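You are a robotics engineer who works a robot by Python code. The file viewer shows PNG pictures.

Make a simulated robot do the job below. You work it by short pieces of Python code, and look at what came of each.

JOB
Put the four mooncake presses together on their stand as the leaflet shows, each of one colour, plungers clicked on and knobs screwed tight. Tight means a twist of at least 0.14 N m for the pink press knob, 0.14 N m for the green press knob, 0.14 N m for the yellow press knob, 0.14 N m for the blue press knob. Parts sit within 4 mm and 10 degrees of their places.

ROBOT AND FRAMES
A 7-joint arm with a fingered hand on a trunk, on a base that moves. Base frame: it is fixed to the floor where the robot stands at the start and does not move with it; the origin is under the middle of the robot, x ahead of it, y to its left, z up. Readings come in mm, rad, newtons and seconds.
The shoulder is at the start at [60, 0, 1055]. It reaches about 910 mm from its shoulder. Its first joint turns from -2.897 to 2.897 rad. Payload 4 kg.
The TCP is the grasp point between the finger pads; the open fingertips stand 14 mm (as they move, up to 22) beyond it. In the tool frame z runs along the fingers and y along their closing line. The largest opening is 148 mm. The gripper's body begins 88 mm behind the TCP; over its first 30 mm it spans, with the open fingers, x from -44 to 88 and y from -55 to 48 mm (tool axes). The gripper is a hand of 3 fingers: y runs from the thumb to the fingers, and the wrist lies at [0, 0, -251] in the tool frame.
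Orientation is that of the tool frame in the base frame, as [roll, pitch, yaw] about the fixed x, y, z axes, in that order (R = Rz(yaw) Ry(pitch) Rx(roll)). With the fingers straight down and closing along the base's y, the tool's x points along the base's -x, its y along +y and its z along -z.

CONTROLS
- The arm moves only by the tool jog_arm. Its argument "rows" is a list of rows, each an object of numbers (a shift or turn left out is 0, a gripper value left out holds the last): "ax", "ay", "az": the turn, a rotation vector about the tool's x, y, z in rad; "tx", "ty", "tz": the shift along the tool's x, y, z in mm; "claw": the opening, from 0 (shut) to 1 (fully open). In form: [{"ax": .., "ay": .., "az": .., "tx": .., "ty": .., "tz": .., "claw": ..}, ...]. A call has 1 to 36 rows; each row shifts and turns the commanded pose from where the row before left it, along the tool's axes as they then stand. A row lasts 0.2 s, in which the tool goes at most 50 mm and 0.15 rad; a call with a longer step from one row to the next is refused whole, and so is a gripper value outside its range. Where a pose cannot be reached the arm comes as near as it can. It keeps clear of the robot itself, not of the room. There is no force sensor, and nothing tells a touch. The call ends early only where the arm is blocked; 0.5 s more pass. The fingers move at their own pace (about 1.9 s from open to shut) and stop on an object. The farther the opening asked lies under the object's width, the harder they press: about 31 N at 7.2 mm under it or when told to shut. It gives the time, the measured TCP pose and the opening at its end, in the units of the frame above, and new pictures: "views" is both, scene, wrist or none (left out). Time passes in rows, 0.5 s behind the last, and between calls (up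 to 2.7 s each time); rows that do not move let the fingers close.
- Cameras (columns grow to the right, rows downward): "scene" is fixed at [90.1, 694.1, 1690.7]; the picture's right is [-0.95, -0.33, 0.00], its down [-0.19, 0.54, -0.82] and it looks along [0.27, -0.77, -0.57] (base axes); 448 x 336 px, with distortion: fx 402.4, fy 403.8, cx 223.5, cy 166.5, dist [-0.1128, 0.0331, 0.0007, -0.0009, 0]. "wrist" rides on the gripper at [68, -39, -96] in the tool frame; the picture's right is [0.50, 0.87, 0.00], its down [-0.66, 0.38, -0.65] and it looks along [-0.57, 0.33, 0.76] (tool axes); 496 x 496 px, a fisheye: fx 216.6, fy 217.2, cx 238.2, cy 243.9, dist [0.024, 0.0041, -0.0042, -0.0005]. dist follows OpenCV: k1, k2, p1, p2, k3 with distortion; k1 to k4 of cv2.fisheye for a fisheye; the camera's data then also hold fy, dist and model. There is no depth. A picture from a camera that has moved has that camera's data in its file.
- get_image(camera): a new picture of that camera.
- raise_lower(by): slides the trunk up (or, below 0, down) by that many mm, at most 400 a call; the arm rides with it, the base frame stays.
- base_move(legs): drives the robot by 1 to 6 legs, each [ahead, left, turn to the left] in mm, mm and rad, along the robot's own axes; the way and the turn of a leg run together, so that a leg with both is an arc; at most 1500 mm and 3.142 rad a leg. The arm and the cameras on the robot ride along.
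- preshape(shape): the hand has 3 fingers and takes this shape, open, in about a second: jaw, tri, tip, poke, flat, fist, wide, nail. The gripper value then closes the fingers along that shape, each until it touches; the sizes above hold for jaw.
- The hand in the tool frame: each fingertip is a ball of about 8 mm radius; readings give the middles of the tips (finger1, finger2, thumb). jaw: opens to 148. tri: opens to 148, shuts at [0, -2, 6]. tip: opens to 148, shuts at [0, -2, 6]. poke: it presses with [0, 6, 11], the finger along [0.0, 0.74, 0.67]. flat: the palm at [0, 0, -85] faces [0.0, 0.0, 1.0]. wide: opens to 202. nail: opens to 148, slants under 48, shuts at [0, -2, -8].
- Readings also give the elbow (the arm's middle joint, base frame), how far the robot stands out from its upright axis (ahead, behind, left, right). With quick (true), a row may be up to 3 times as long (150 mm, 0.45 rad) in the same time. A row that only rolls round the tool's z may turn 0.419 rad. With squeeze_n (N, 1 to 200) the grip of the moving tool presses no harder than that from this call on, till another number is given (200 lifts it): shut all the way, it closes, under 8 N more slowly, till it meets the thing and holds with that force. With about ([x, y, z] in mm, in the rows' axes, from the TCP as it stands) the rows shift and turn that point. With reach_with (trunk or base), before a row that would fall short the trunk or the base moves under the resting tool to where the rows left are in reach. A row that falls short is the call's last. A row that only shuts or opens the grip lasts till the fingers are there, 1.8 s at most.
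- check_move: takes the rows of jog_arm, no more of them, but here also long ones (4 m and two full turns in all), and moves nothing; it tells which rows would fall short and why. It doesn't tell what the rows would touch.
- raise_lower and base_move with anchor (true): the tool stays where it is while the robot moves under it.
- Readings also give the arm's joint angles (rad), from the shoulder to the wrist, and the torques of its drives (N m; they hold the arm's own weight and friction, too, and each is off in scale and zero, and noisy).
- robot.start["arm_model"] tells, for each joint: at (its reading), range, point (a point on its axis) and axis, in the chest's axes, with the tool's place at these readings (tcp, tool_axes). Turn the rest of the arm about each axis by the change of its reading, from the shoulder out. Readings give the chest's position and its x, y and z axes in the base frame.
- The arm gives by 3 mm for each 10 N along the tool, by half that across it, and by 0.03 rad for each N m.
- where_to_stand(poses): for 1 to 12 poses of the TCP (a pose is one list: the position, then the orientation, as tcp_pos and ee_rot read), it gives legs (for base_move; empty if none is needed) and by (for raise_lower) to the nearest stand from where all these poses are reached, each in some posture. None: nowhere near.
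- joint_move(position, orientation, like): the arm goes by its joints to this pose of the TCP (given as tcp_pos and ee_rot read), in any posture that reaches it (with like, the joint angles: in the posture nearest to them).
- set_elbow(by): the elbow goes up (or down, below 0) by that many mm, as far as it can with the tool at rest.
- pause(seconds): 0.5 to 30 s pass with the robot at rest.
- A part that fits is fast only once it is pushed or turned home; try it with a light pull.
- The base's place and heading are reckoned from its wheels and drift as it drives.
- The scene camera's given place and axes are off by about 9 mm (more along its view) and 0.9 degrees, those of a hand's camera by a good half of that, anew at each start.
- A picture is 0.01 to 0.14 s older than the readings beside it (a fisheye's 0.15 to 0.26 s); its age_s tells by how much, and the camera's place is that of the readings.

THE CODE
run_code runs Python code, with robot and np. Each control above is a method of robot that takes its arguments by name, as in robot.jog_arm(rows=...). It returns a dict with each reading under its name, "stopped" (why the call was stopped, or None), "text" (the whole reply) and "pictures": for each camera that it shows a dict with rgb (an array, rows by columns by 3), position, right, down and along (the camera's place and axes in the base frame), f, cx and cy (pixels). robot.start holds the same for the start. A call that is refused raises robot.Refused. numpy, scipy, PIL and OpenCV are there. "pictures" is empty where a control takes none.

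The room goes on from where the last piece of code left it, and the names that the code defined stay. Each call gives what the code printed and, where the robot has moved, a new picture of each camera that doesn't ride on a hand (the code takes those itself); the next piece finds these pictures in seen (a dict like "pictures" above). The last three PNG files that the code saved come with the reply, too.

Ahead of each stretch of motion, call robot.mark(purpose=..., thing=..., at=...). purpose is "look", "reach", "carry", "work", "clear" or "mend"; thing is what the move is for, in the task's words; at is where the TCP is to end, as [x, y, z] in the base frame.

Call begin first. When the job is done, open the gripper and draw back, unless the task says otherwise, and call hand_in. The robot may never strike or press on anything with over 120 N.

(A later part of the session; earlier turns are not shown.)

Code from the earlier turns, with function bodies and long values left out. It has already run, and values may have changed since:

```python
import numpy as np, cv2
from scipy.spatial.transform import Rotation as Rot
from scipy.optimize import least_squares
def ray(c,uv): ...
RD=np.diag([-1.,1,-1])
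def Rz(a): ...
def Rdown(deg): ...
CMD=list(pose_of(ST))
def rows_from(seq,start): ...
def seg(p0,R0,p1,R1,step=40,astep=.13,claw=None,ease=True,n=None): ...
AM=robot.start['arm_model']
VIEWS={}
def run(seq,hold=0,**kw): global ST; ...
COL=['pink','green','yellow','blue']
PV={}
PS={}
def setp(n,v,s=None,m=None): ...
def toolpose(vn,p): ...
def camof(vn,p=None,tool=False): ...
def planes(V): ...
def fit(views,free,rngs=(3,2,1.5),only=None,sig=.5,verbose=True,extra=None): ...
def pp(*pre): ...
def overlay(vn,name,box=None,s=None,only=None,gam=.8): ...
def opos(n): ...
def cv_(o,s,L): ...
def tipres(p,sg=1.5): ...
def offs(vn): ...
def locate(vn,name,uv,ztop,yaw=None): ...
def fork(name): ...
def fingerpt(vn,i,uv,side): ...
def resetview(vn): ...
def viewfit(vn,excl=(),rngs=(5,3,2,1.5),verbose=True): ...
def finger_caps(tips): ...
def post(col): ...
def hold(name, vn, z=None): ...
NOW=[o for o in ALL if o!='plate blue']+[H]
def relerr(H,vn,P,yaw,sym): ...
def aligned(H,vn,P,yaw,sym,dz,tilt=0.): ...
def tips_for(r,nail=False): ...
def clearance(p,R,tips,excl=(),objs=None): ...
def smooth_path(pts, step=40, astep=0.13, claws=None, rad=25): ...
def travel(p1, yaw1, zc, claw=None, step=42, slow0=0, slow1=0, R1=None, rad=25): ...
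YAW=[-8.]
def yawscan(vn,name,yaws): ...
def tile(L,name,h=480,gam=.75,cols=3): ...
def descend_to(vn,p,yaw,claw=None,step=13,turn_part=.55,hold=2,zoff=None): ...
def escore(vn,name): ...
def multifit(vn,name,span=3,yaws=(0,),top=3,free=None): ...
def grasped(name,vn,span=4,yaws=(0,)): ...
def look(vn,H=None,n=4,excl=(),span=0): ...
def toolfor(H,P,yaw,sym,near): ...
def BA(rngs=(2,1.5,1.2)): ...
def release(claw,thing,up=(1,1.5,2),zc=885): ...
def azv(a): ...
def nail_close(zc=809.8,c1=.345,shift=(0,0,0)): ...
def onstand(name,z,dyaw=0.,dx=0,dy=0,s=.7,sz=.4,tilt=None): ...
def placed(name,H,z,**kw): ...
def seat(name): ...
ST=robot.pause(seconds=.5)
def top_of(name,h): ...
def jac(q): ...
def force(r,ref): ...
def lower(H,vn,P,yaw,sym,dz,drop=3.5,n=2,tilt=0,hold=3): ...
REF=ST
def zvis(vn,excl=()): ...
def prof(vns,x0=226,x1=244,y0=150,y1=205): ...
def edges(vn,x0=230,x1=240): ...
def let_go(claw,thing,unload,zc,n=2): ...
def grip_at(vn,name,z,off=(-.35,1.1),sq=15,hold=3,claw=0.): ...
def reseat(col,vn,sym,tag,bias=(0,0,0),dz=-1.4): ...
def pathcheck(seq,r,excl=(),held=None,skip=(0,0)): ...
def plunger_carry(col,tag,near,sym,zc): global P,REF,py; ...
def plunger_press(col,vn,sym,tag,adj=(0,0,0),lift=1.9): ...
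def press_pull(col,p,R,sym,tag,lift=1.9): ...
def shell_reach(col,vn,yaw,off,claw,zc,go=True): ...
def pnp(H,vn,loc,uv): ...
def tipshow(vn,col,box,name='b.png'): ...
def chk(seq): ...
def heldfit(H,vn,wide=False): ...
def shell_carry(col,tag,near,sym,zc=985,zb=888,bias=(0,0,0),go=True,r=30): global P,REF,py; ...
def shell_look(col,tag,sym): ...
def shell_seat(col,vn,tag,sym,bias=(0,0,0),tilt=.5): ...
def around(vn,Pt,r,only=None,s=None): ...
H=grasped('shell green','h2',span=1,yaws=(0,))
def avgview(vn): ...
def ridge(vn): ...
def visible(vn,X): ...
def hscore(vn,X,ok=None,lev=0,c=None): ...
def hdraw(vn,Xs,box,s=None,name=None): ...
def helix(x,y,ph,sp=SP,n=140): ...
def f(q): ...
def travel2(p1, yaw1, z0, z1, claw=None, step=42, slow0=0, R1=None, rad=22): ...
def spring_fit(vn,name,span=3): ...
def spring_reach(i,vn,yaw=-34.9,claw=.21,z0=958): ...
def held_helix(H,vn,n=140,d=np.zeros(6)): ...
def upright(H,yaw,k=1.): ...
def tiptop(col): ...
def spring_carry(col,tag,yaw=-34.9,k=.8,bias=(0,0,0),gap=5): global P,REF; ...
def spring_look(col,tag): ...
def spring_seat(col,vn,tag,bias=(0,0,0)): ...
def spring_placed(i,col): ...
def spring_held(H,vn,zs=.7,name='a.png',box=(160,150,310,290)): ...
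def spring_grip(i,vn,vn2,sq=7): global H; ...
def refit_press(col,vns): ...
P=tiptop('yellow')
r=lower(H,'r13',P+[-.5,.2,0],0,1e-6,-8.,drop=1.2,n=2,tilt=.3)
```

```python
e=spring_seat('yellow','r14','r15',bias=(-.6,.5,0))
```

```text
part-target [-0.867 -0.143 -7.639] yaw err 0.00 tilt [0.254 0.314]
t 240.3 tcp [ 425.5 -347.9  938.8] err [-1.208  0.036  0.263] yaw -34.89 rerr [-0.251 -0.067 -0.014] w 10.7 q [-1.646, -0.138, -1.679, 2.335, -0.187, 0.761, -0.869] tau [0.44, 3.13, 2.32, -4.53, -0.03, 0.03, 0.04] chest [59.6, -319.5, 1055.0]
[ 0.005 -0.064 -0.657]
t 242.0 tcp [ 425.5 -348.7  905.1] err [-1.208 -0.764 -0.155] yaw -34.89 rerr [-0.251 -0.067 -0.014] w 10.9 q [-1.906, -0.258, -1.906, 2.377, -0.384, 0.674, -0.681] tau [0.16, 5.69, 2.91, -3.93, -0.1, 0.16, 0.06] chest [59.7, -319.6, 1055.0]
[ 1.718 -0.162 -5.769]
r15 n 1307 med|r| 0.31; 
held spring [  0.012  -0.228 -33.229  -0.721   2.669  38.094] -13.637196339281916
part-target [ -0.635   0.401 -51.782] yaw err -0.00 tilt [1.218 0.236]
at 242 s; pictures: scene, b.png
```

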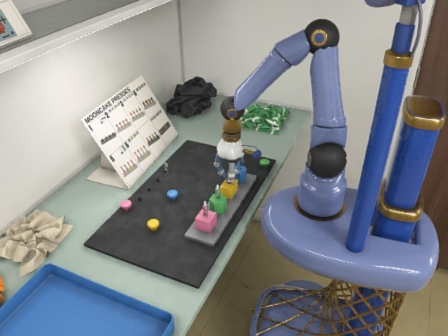

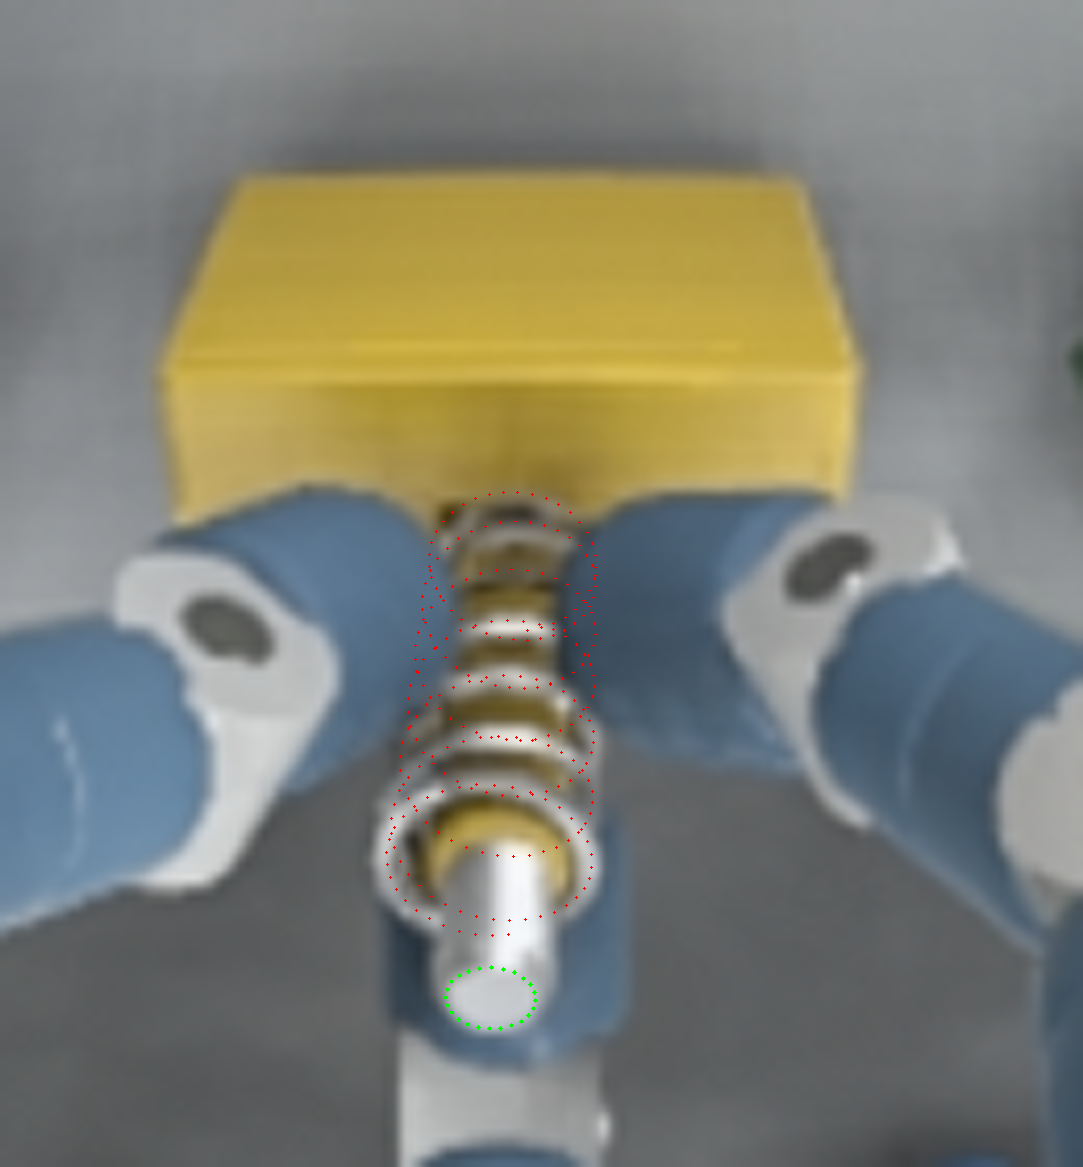

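```python
y0=YAW[0];t=opos('spring 3');t[2]=841.5;seq=travel2(t,-34.9,958,905);YAW[0]=y0
r=robot.check_move(rows=rows_from(seq,CMD));print(r['text']);print({k:v for k,v in r.items() if k not in('text','pictures')});print(AM['range']);print(ST['text'])
```

```text
every row is in reach
fingertips at the last pose, as now bent (base frame): [[696.0, -406.0, 836.0], [715.0, -418.0, 836.0], [694.0, -428.0, 836.0]]
{'stopped': None, 'every row is in reach': '', 'fingertips at the last pose, as now bent (base frame)': [[696.0, -406.0, 836.0], [715.0, -418.0, 836.0], [694.0, -428.0, 836.0]]}
[[-2.86234, 2.86234], [-1.46608, 2.05949], [-2.56563, 2.56563], [0.03491, 2.56563], [-2.86234, 2.86234], [-2.00713, 2.00713], [-3.00197, 3.00197]]
t: 242.0
tcp_pos: [425.5, -348.7, 905.1]
ee_rot: [3.115, 0.027, 2.532]
grip_width: 10.9
shape: jaw
fingertips: [[11.1, 6.0, 5.6], [-12.2, 7.2, 6.6], [-0.1, -13.0, 5.6]]
joint angles: [-1.906, -0.258, -1.906, 2.377, -0.384, 0.674, -0.681]
joint torques: [0.16, 5.69, 2.91, -3.93, -0.1, 0.16, 0.06]
elbow: [182.8, -402.0, 1376.5]
joints allow a turn about the tool's z of: [3.84, -3.142]
trunk travel left (down, up): [-490.0, 100.0]
robot x, y, heading: [57.8, -318.1, 0.002]
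stands out: [423.0, 316.0, 316.0, 309.0]
chest position: [59.7, -319.6, 1055.0]
chest axes: [[1.0, -0.0037, 0.0], [0.0037, 1.0, 0.0], [0.0, 0.0, 1.0]]
at 242 s; pictures: scene
```

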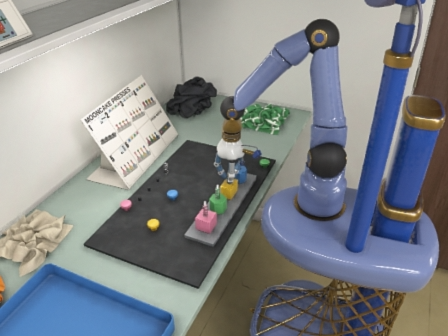

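```python
p0,R=CMD[0].copy(),CMD[1];robot.mark(purpose='clear',thing='spring',at=[p0[0],p0[1],968])
run([(p0,R,.22)]);spring_placed(2,'yellow')
run([(p0+[0,0,u],R,None) for u in (14,36,56,64)])
```

```text
t 243.4 tcp [ 425.6 -348.7  905.2] err [-1.108 -0.764 -0.055] yaw -34.88 rerr [-0.316 -0.161 -0.014] w 33.2 q [-1.904, -0.257, -1.906, 2.377, -0.384, 0.674, -0.682] tau [0.0, 5.29, 2.9, -3.87, -0.13, 0.08, 0.1] chest [59.7, -319.6, 1055.0]
t 244.7 tcp [ 425.9 -348.3  968.8] err [-0.808 -0.364 -0.455] yaw -34.88 rerr [-0.316 -0.161 -0.014] w 33.0 q [-1.274, -0.161, -1.283, 2.288, -0.194, 0.869, -0.852] tau [0.25, 0.26, 2.39, -4.97, -0.16, 0.16, 0.13] chest [59.8, -319.5, 1055.0]
at 245 s; pictures: scene
```

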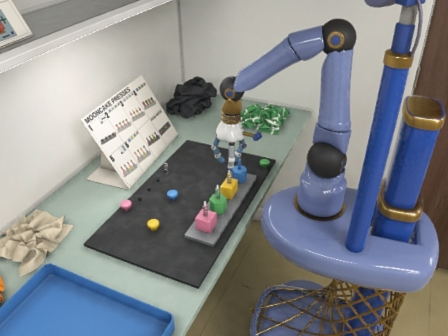

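```python
def via(pts,R1,claw=None,step=42,rad=40,v0=16):
    p0,R0=CMD;dense,s=smooth_path([(p0,None)]+[(np.array(p,float),None) for p in pts],rad=rad);L=s[-1]
    u=np.linspace(0,L,600);vmax=np.minimum(step,np.minimum(v0+.45*u,11+.5*(L-u)));T=np.r_[0,np.cumsum(np.diff(u)/vmax[1:])];n=int(np.ceil(T[-1]));a=Rot.from_matrix(R0.T@R1).as_rotvec();seq=[]
    for t in np.linspace(0,T[-1],n+1)[1:]:
        uu=np.interp(t,T,u);seq.append((np.array([np.interp(uu,s,dense[:,k]) for k in range(3)]),R0@Rot.from_rotvec(a*min(1,uu/(.7*L))).as_matrix(),claw))
    return seq
name='spring 3';t=opos(name)-Rz(np.radians(-34.9))@[-.5,.5,0];t[2]=841.3
seq=via([[530,-352,948],[t[0],t[1],905],t],Rdown(-34.9),claw=.22,rad=24)
if pathcheck(seq,24,[name])>6:
    robot.mark(purpose='reach',thing='spring',at=list(t));run(seq,hold=3);look('r16',excl=[name]);spring_fit('r16',name)
```

```text
min clearance (24.3, 'plunger yellow', 0) of 11
t 247.5 tcp [ 700.8 -417.7  839. ] err [-1.075  0.804 -2.3  ] yaw -34.81 rerr [ 0.009 -0.146  0.088] w 33.1 q [-0.229, 1.079, -0.782, 1.171, 0.742, 1.166, -1.52] tau [-0.28, -18.01, -2.94, -3.64, -0.16, 0.1, 0.1] chest [59.9, -319.6, 1055.4]
r16 n 119 med|r| 0.21; 
spring [ 701.691 -417.405] [-0.06   0.403] -18.70441246032715
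at 248 s; pictures: scene, a.png
```

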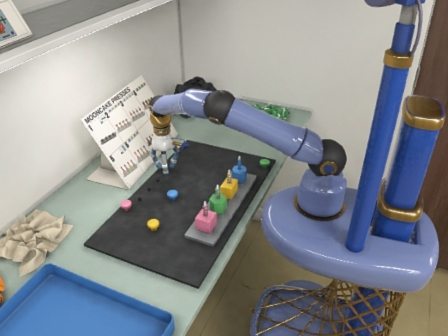

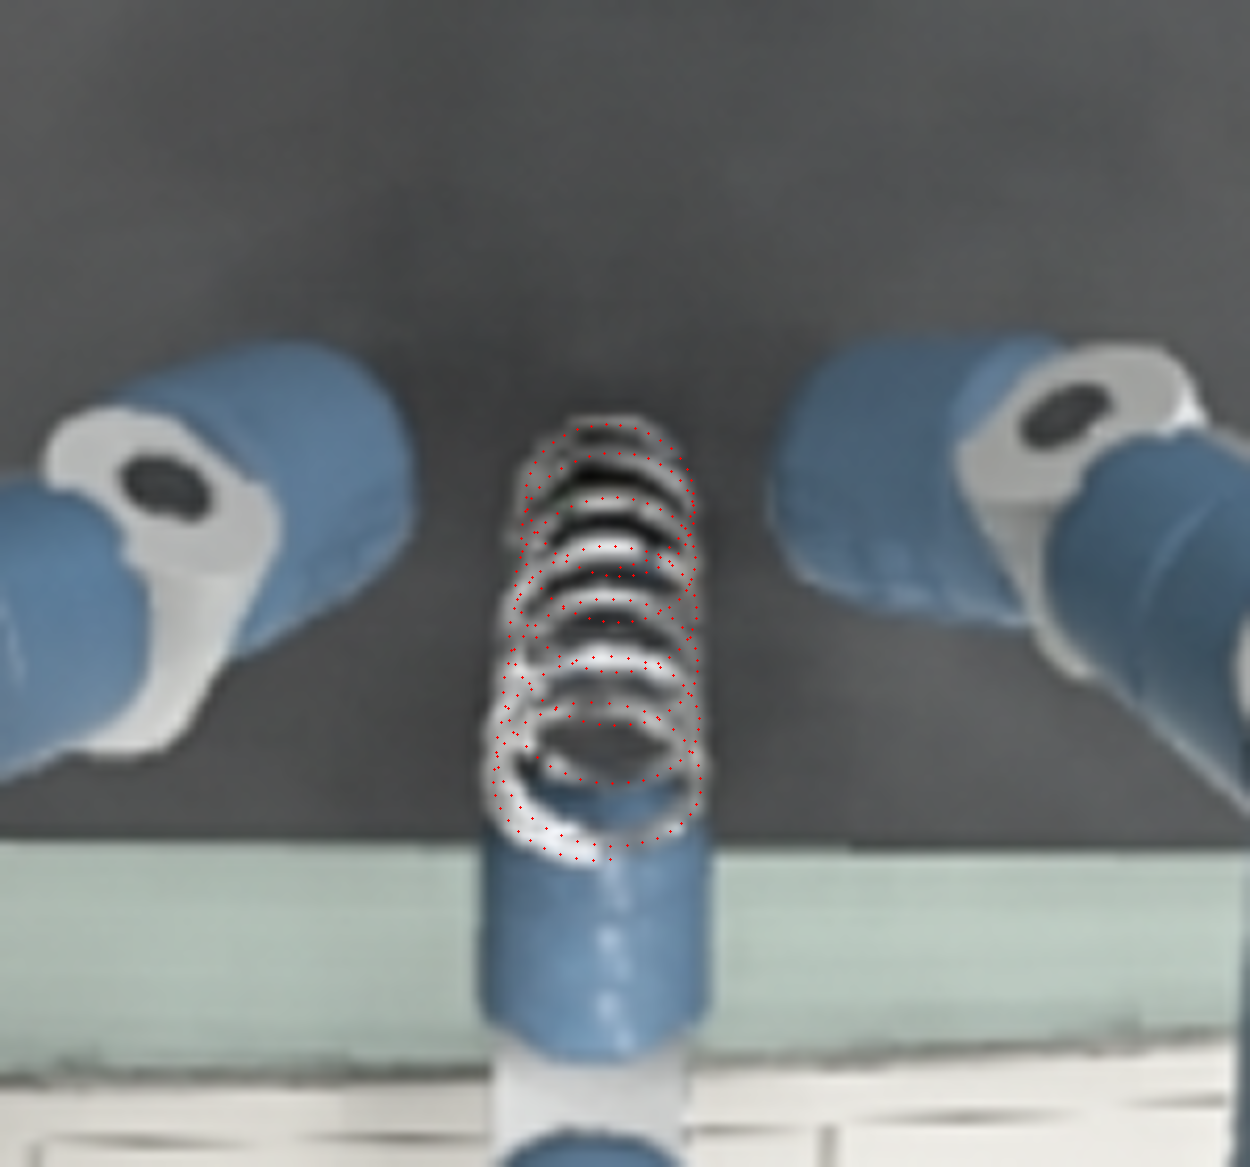

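```python
spring_grip(3,'r16','r17')
for k in ('plunger ','shell '): fork(k+'blue')
if 8<ST['grip_width']<17:
    spring_carry('blue','r18',k=.7)
    viewfit('r18',['plunger blue','shell blue','plate blue'],rngs=(2,1.5,1.2));refit_press('blue',['r18']);print(tiptop('blue')-P)
```

```text
corr [ 0.643 -0.064  1.792]
t 249.4 tcp [ 701.  -419.1  841.6] err [-1.518 -0.532 -1.492] yaw -34.81 rerr [ 0.009 -0.146  0.088] w 12.6 q [-0.227, 1.075, -0.782, 1.168, 0.738, 1.173, -1.518] tau [0.09, -17.49, -2.86, -3.92, -0.14, 0.15, 0.1] chest [59.8, -319.6, 1055.4]
[[13.1, 7.4, 5.2], [-12.6, 6.4, 5.0], [0.4, -13.2, 4.9]]
r17 n 119 med|r| 0.21; 
held spring [ -0.991   0.051 -35.099  -2.937   1.062  39.12 ] -13.057822011439635
min clearance (17.6, 'held-plunger blue', 10) of 12
t 252.5 tcp [ 417.1 -437.3  963.5] err [-1.537  3.137 -0.242] yaw -34.83 rerr [-0.258 -0.242  0.042] w 12.6 q [-0.915, 0.063, -1.344, 2.248, 0.122, 0.859, -1.471] tau [0.07, -1.23, 1.1, -4.97, -0.06, 0.17, 0.1] chest [59.7, -319.6, 1055.5]
r18 n 1210 med|r| 0.29; 
held spring [ -2.01   -0.323 -35.967  -3.716   2.238  29.972] -13.34853750697476
part-target [-2.743  1.479  3.245] yaw err -0.00 tilt [-0.717  1.875]
r18 n 1008 med|r| 0.26; 
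plunger blue on post: dx -0.23 dy 0.05 z-post 9.30 yaw 0.03 sd [np.float64(0.88), np.float64(0.11), np.float64(0.31), np.float64(2.99)]
shell blue on post: dx -0.28 dy -0.47 z-post -24.45 yaw -0.05 sd [np.float64(0.18), np.float64(0.16), 0, np.float64(1.59)]
[0.325 0.629 0.   ]
at 253 s; pictures: scene, a.png, b.png
```

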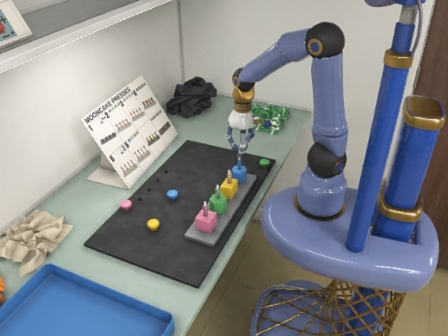

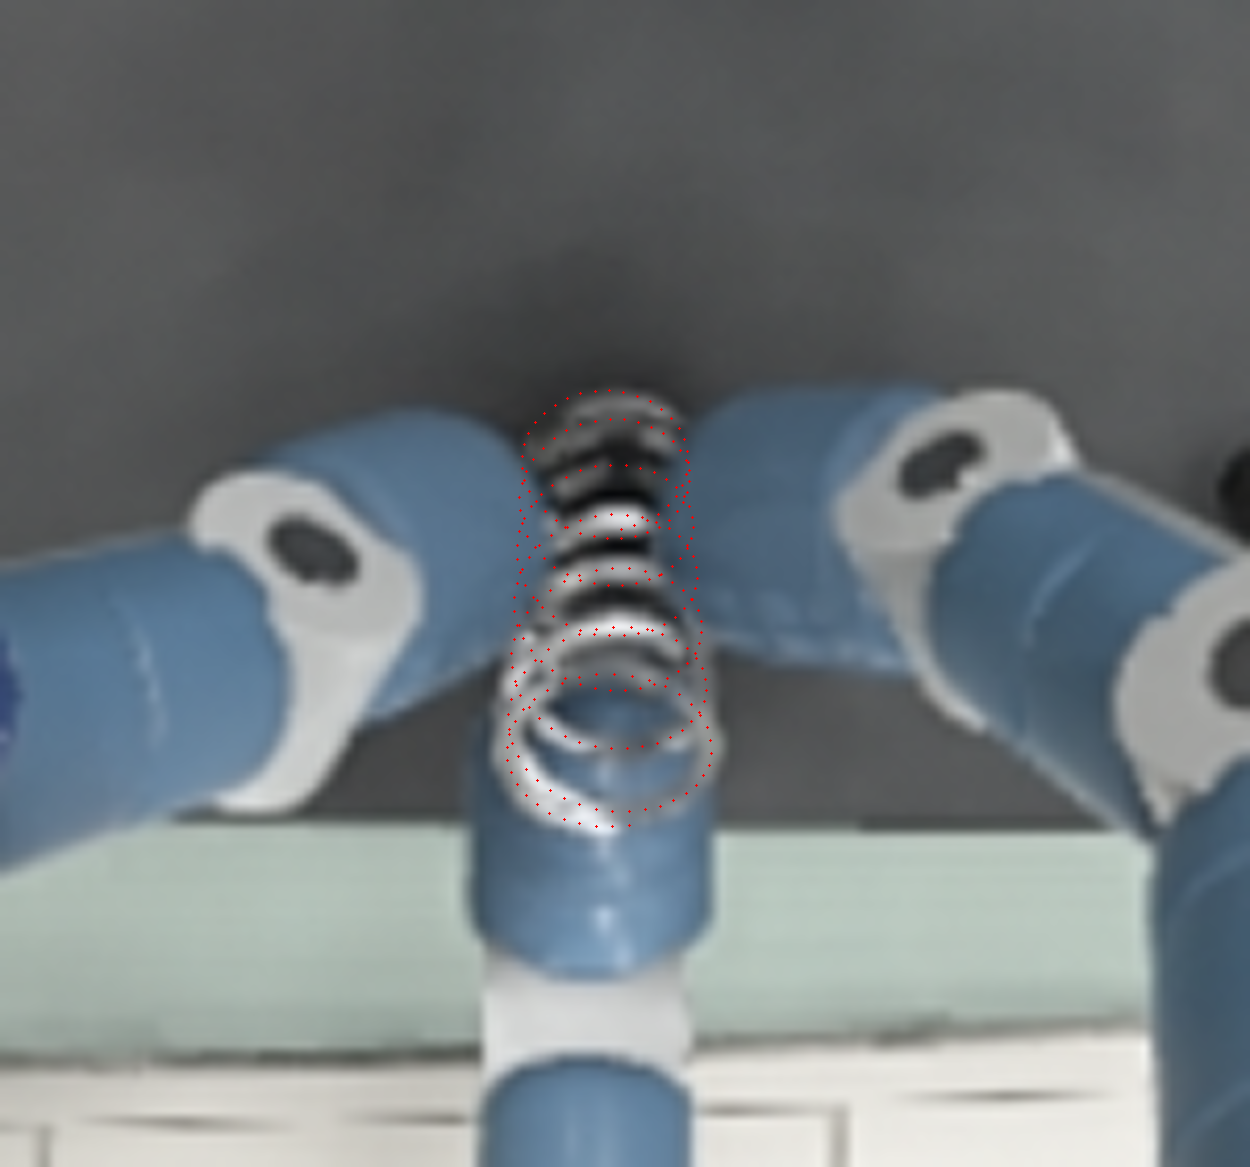

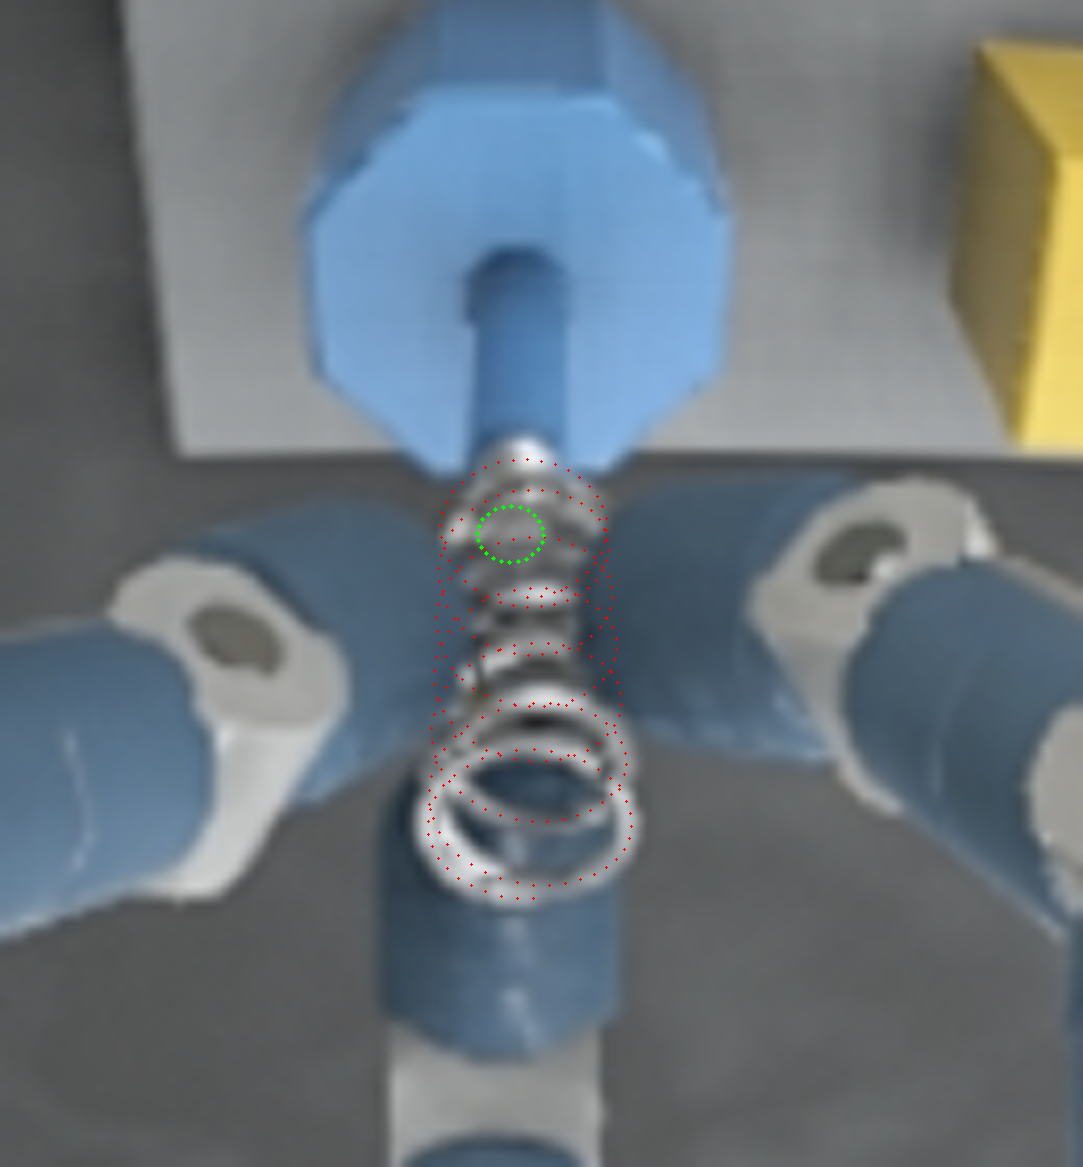

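```python
P=tiptop('blue')
p,R=aligned(H,'r18',P+[-.5,0,0],0,1e-6,-7.,tilt=.5);mid=np.array([p[0],p[1],CMD[0][2]-.5])
r=run([(mid,R,None)]+seg(mid,R,p,R,n=3,ease=False),hold=3);print(force(r,REF))
e=spring_look('blue','r19')
```

```text
part-target [-2.554  0.953  3.268] yaw err -0.00 tilt [-0.738  1.872]
t 254.2 tcp [ 418.  -441.4  954.4] err [-2.603  0.222  0.933] yaw -34.92 rerr [-0.213 -0.014 -0.06 ] w 12.7 q [-0.852, 0.11, -1.312, 2.264, 0.201, 0.826, -1.557] tau [-0.1, -2.52, 0.53, -4.79, -0.09, 0.11, 0.12] chest [59.7, -319.6, 1055.5]
[ 0.164  0.211 -0.466]
r19 n 1211 med|r| 0.29; 
held spring [ -1.12   -0.873 -36.756  -5.283   0.725  28.989] -12.424600540092928
part-target [-0.81  -1.62  -6.582] yaw err 0.00 tilt [-2.671  0.786]
at 254 s; pictures: scene, b.png
```

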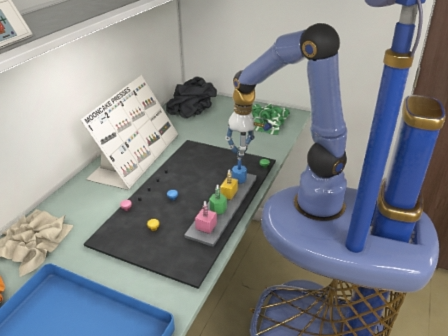

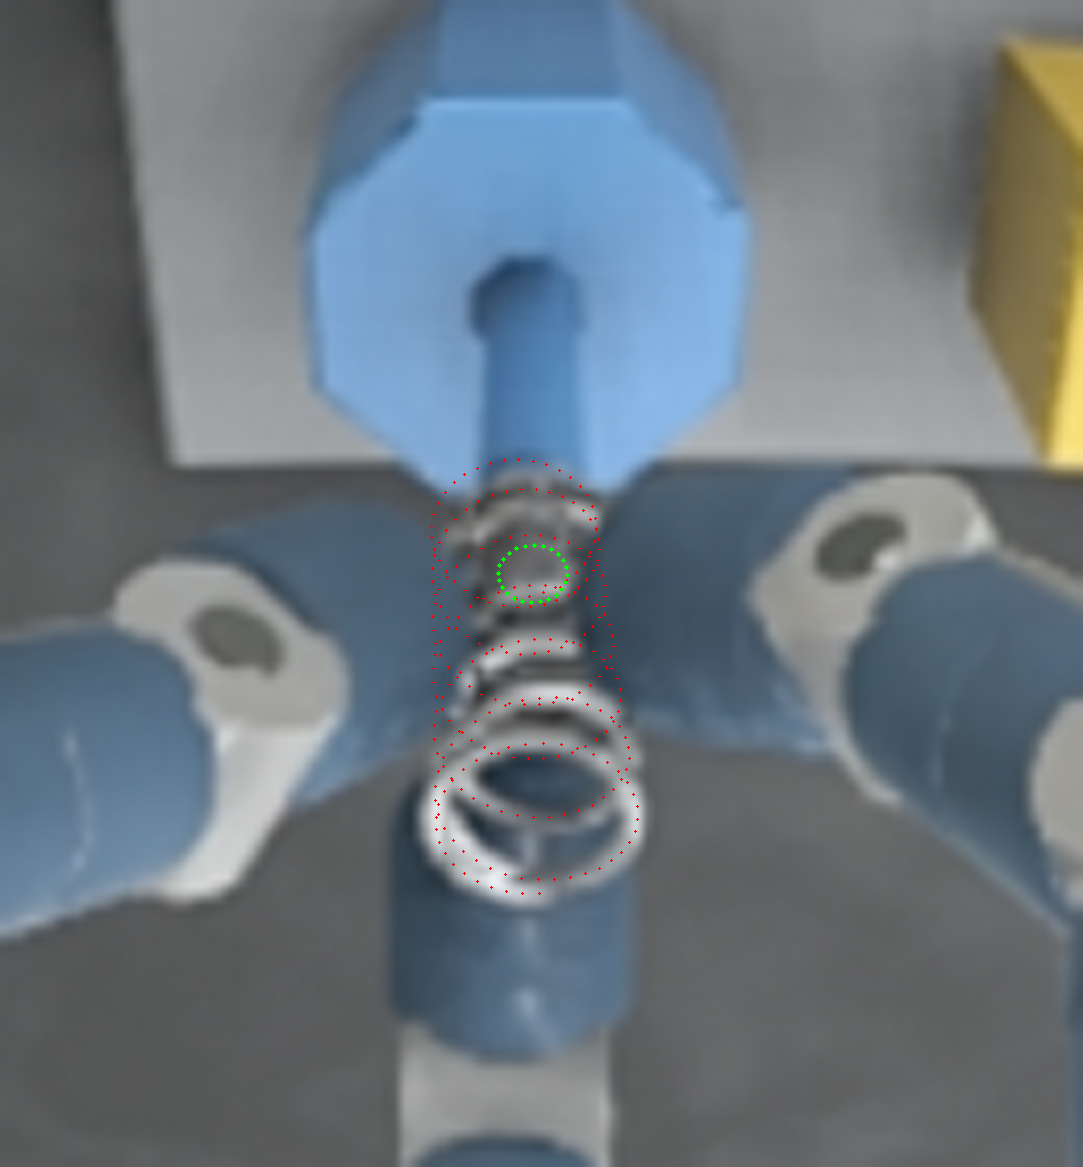

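```python
e=spring_seat('blue','r19','r20',bias=(-.5,-1.,0))
```

```text
part-target [-0.31  -0.62  -6.582] yaw err 0.00 tilt [-2.671  0.786]
t 255.2 tcp [ 419.7 -440.5  941.1] err [-1.213  0.502  0.051] yaw -34.92 rerr [-0.419 -0.009 -0.065] w 12.7 q [-0.773, 0.171, -1.255, 2.279, 0.286, 0.799, -1.639] tau [0.32, -3.31, 0.42, -4.44, -0.07, 0.03, 0.07] chest [59.7, -319.6, 1055.5]
[ 0.268  0.474 -0.273]
t 256.8 tcp [ 419.6 -440.4  907.5] err [-1.313  0.602  0.233] yaw -34.86 rerr [-0.419 -0.01  -0.007] w 12.4 q [-0.611, 0.276, -1.114, 2.321, 0.45, 0.714, -1.792] tau [-0.06, -5.18, -0.12, -2.9, -0.1, 0.2, 0.1] chest [59.6, -319.6, 1055.6]
[ 2.164 -0.11  -2.019]
r20 n 1109 med|r| 0.33; 
held spring [ -1.118  -0.21  -36.552  -5.144   2.211  33.86 ] -12.674669248545985
part-target [  1.086  -0.767 -53.336] yaw err -0.00 tilt [-1.688  1.889]
at 257 s; pictures: scene, b.png
```

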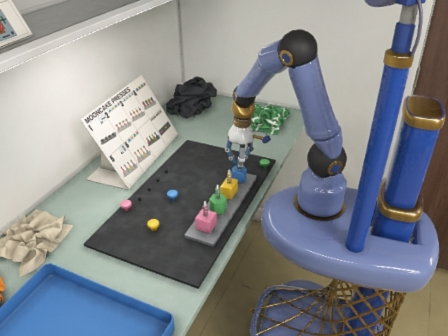

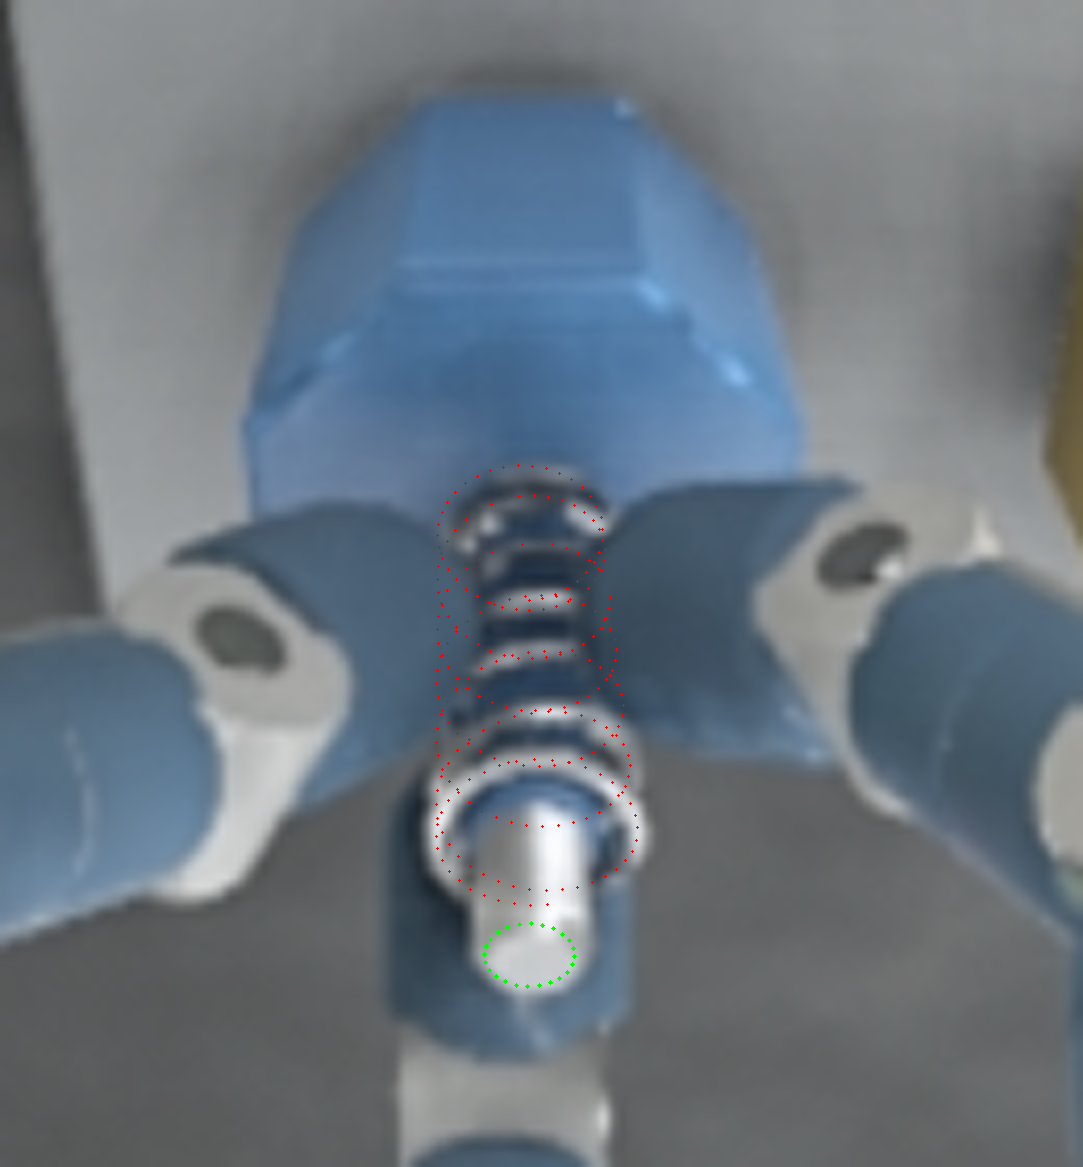

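```python
c=camof('r16',tool=True);s_=1250/150
def ballfit(pts,az):
    uv=(np.array(pts,float)+.5)/s_-.5+[160,150];d=ray(c,uv);u=azv(az)
    def f(q):
        C=u*q[0]+[0,0,q[1]];return np.linalg.norm(np.cross(C-c['position'],d),axis=1)-q[2]
    s=least_squares(f,[25,-11,9]);print(s.x,s.fun.round(2))
ballfit([(300,340),(345,353),(385,390),(410,450),(413,505),(395,550)],-90)
ballfit([(880,336),(830,352),(795,395),(772,465),(772,510),(800,570)],150)
print(VIEWS['r16']['tips'])
pp('kn_','knob ')
r=robot.get_image(camera='wrist');print([k for k in r],r['text'][:400])
for col in COL: print(col,opos('knob '+col))
overlay('r18','a.png')
```

```text
[ 27.017 -10.561  10.588] [-0.1   0.15  0.02 -0.15  0.07  0.  ]
[ 28.221 -10.107  11.037] [-0.18  0.32 -0.06 -0.17  0.05  0.04]
[[ 21.1  11.8   6.1]
 [-20.3  11.4   5.4]
 [ -0.7 -24.8   5.9]]
kn_sr=10.49(0.07) kn_h0=14.00(3.00) kn_h1=15.59(0.12) kn_h=23.83(0.08) kn_r=18.01(0.06) kn_ch=0.26(0.06)
knob pink.x=737.44(0.34) knob pink.y=-183.99(0.31) knob pink.yaw=14.88(2.28) knob pink.z=0.00(0.00) knob green.x=358.59(0.38) knob green.y=-571.76(0.39) knob green.yaw=7.04(1.71) knob green.z=0.00(0.00) knob yellow.x=605.20(0.29) knob yellow.y=-126.71(0.28) knob yellow.yaw=11.19(0.77) knob yellow.z=0.00(0.00) knob blue.x=611.56(0.22) knob blue.y=-283.73(0.22) knob blue.yaw=-4.15(0.63) knob blue.z=0.00(0.00)
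['stopped', 'text', 'taken', 'pictures'] taken
pink [ 737.442 -183.988  807.169]
green [ 358.59  -571.763  807.169]
yellow [ 605.205 -126.71   807.169]
blue [ 611.556 -283.73   807.169]
at 257 s; pictures: a.png
```

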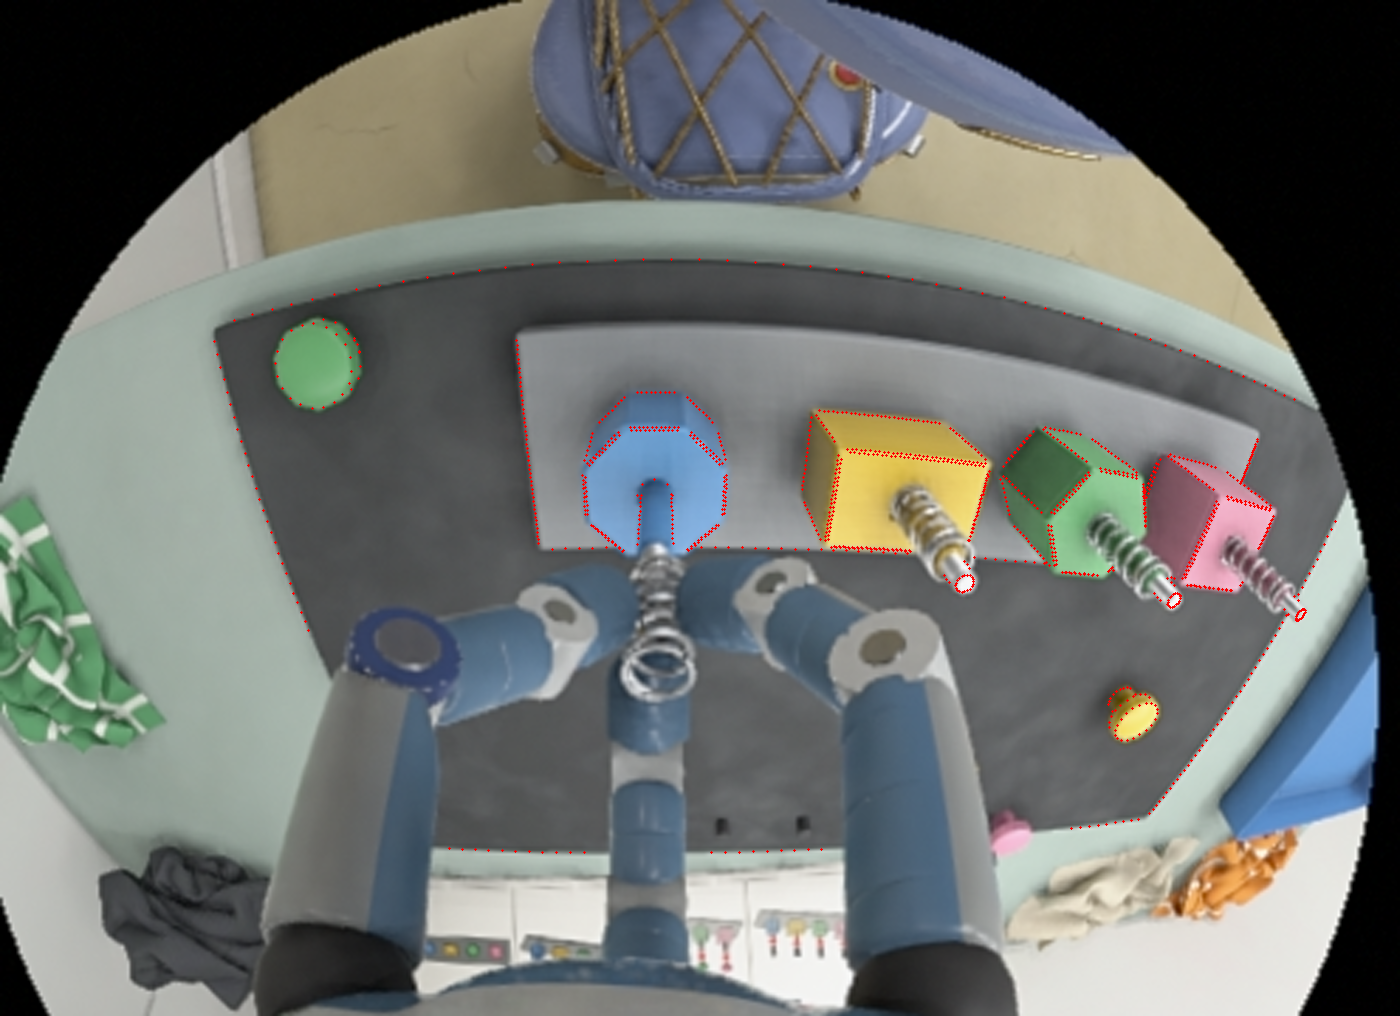

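```python
KGZ=28.7;KOFF=(-.1,.5)
def knob_reach(col,vn,yaw,z0=958,z1=885,claw=.37):
    name='knob '+col;t=opos(name)-Rz(np.radians(yaw))@[KOFF[0],KOFF[1],0];t[2]=PV['mat_z']+KGZ
    y0=YAW[0];seq=travel2(t+[0,0,.3],yaw,z0,z1,claw=claw)
    c=pathcheck(seq,claw*74+8,[name],skip=(3,0));print(t,clearance(t,Rdown(yaw),tips_for(claw*74+8)))
    ck=robot.check_move(rows=rows_from(seq,CMD)[:36])['text']
    if c<4 or not ck.startswith('every'): YAW[0]=y0;print(ck);return
    robot.mark(purpose='reach',thing=col+' knob',at=list(t))
    run(seq,hold=3);knob_look(name,vn)
def knob_look(name,vn):
    look(vn,excl=[name]);PS[name+'.x']=PS[name+'.y']=5;multifit(vn,name,1,(0,-12,12));overlay(vn,'a.png',(150,140,320,290))
    tp,TR=toolpose(vn,PV);print('knob in tool',(TR@RD).T@(opos(name)-tp))
let_go(.22,'spring',0,958,n=1);spring_placed(3,'blue')
knob_reach('green','n1',-34.9)
```

```text
t 258.2 tcp [ 418.4 -441.4  905.3] err [-2.513 -0.398 -1.967] yaw -34.97 rerr [-0.34   0.005 -0.12 ] w 32.7 q [-0.609, 0.276, -1.112, 2.323, 0.452, 0.712, -1.794] tau [0.05, -5.43, -0.37, -3.98, -0.09, 0.13, 0.11] chest [59.7, -319.6, 1055.5]
min clearance (46.0, 'shell blue', 3) of 8
[ 358.386 -572.231  835.869] [(2.4, 'knob green'), (81.5, 'shell blue')]
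t 260.5 tcp [ 357.1 -571.5  836.7] err [-1.286  0.731  0.531] yaw -34.76 rerr [0.038 0.113 0.145] w 55.3 q [0.075, 0.538, -0.848, 2.264, 0.714, 0.628, -2.424] tau [0.43, -8.7, -1.27, -2.53, -0.08, 0.06, 0.07] chest [59.7, -319.6, 1055.3]
n1 n 412 med|r| 0.27; 
scores [0.29, 0.3, 0.3] knob green.x=358.18(0.11) knob green.y=-571.26(0.10) knob green.yaw=8.21(1.83) knob green.z=0.00(0.00)
knob in tool [  0.757   0.404 -28.75 ]
at 261 s; pictures: scene, a.png
```

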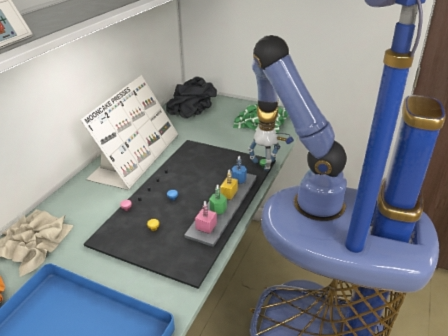

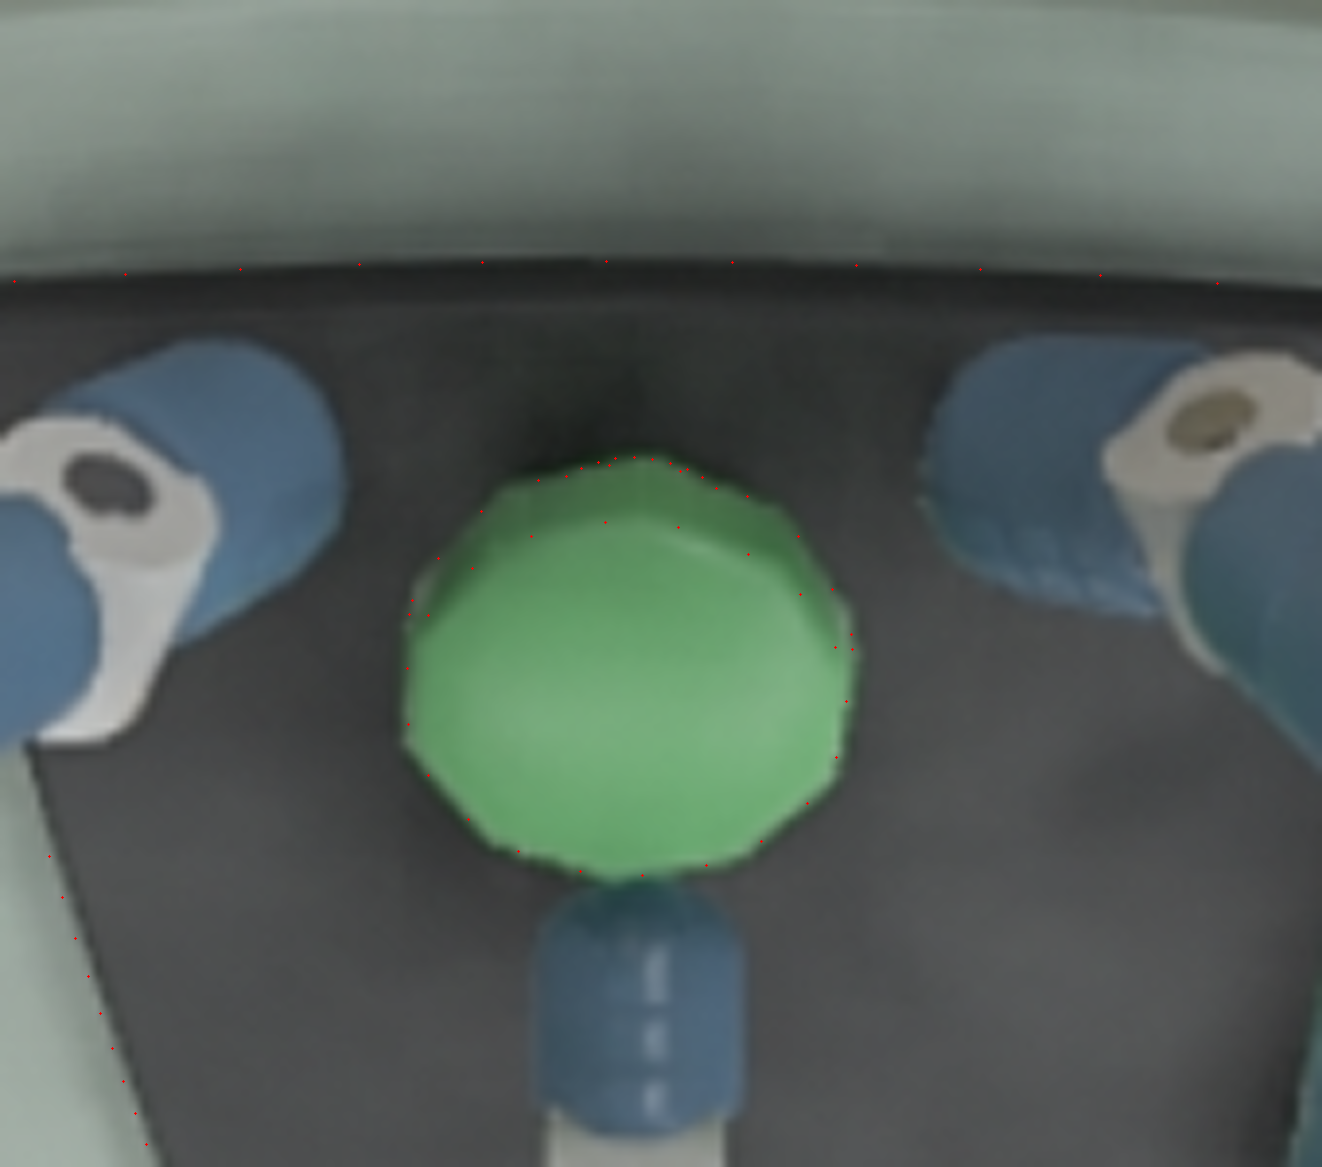

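```python
src=open('fitlib.py').read()
old="prism(ngon(10,p['kn_r']),p['kn_h1'],p['kn_h']-p['kn_ch'],True,use='Bv'),prism(ngon(10,p['kn_r']),p['kn_h']-p['kn_ch'],p['kn_h'],True,top=ngon(10,p['kn_r']-p['kn_ch']),use='t')"
assert old in src
src=src.replace(old,old.replace('True','False')).replace("prism(circ(p['kn_sr']),0,p['kn_h1'],True,use='bv')","prism(circ(p['kn_sr']),0,p['kn_h1'],True,use='Bv')");open('fitlib.py','w').write(src)
exec(src[src.index('def local(o,p)'):src.index('def opose')])
fit(['n1'],['knob green.'],rngs=(2,1.5,1.2),only=['knob green']);pp('knob green.')
def knob_grip(col,vn,vn2,sq=7):
    global H
    name='knob '+col;grip_at(vn,name,PV['mat_z']+KGZ,off=KOFF,sq=sq,hold=2)
    H=grasped(name,vn2,span=1,yaws=(0,-6,6));VIEWS[vn2]['objs']=list(NOW);knob_held(H,vn2);overlay(vn2,'a.png',(150,140,320,290))
def knob_held(H,vn,sz=.5,st=1.5):
    keys=[H+k for k in('.x','.y','.z','.yaw','.rx','.ry')]
    for n,s in zip(keys,(5,5,sz,10,st,st)): setp(n,PV[n],s)
    k0={n:PV[n] for n in keys};best=[];rs=np.random.RandomState(0)
    for d in [np.zeros(6)]+[rs.randn(6)*np.array([1.,1.,.3,6,1,1]) for i in range(7)]:
        for n,e in zip(keys,d): PV[n]=k0[n]+e
        fit([vn],[H+'.'],rngs=(3,2,1.5,1.2),only=[H],verbose=False);best.append((escore(vn,H),{n:PV[n] for n in keys}))
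    best.sort(key=lambda b:b[0]);PV.update(best[0][1]);print('scores',[round(b[0],2) for b in best[:5]],end=' ');pp(H+'.');return best[0][0]
knob_grip('green','n1','n2')
```

```text
n1 n 125 med|r| 0.18; 
knob green.x=358.17(0.07) knob green.y=-571.28(0.07) knob green.yaw=8.09(1.02) knob green.z=0.00(0.00)
corr [ 0.674 -0.609 -0.049]
t 262.6 tcp [ 358.4 -571.8  837. ] err [-0.66  1.04  0.88] yaw -34.76 rerr [0.038 0.113 0.145] w 33.6 q [0.073, 0.539, -0.85, 2.258, 0.71, 0.632, -2.421] tau [-0.32, -9.01, -1.26, -2.6, -0.13, 0.14, 0.09] chest [59.7, -319.6, 1055.4]
[[22.9, 12.3, 6.3], [-19.4, 11.4, 6.0], [0.2, -25.3, 5.8]]
n2 n 414 med|r| 0.28; 
scores [0.27, 0.27, 0.27] knob green.x=356.53(0.09) knob green.y=-571.49(0.12) knob green.yaw=9.03(1.64) knob green.z=0.00(0.00)
H knob green.x=-1.84(0.00) H knob green.y=-0.92(0.00) H knob green.yaw=44.01(0.00) H knob green.z=-29.14(0.00) H knob green.rx=0.00(0.00) H knob green.ry=0.00(0.00)
scores [0.26, 0.26, 0.26, 0.26, 0.26] H knob green.x=-2.14(0.38) H knob green.y=-0.83(0.31) H knob green.yaw=43.87(1.68) H knob green.z=-29.28(0.36) H knob green.rx=0.20(0.83) H knob green.ry=1.34(0.56)
at 263 s; pictures: scene, a.png
```

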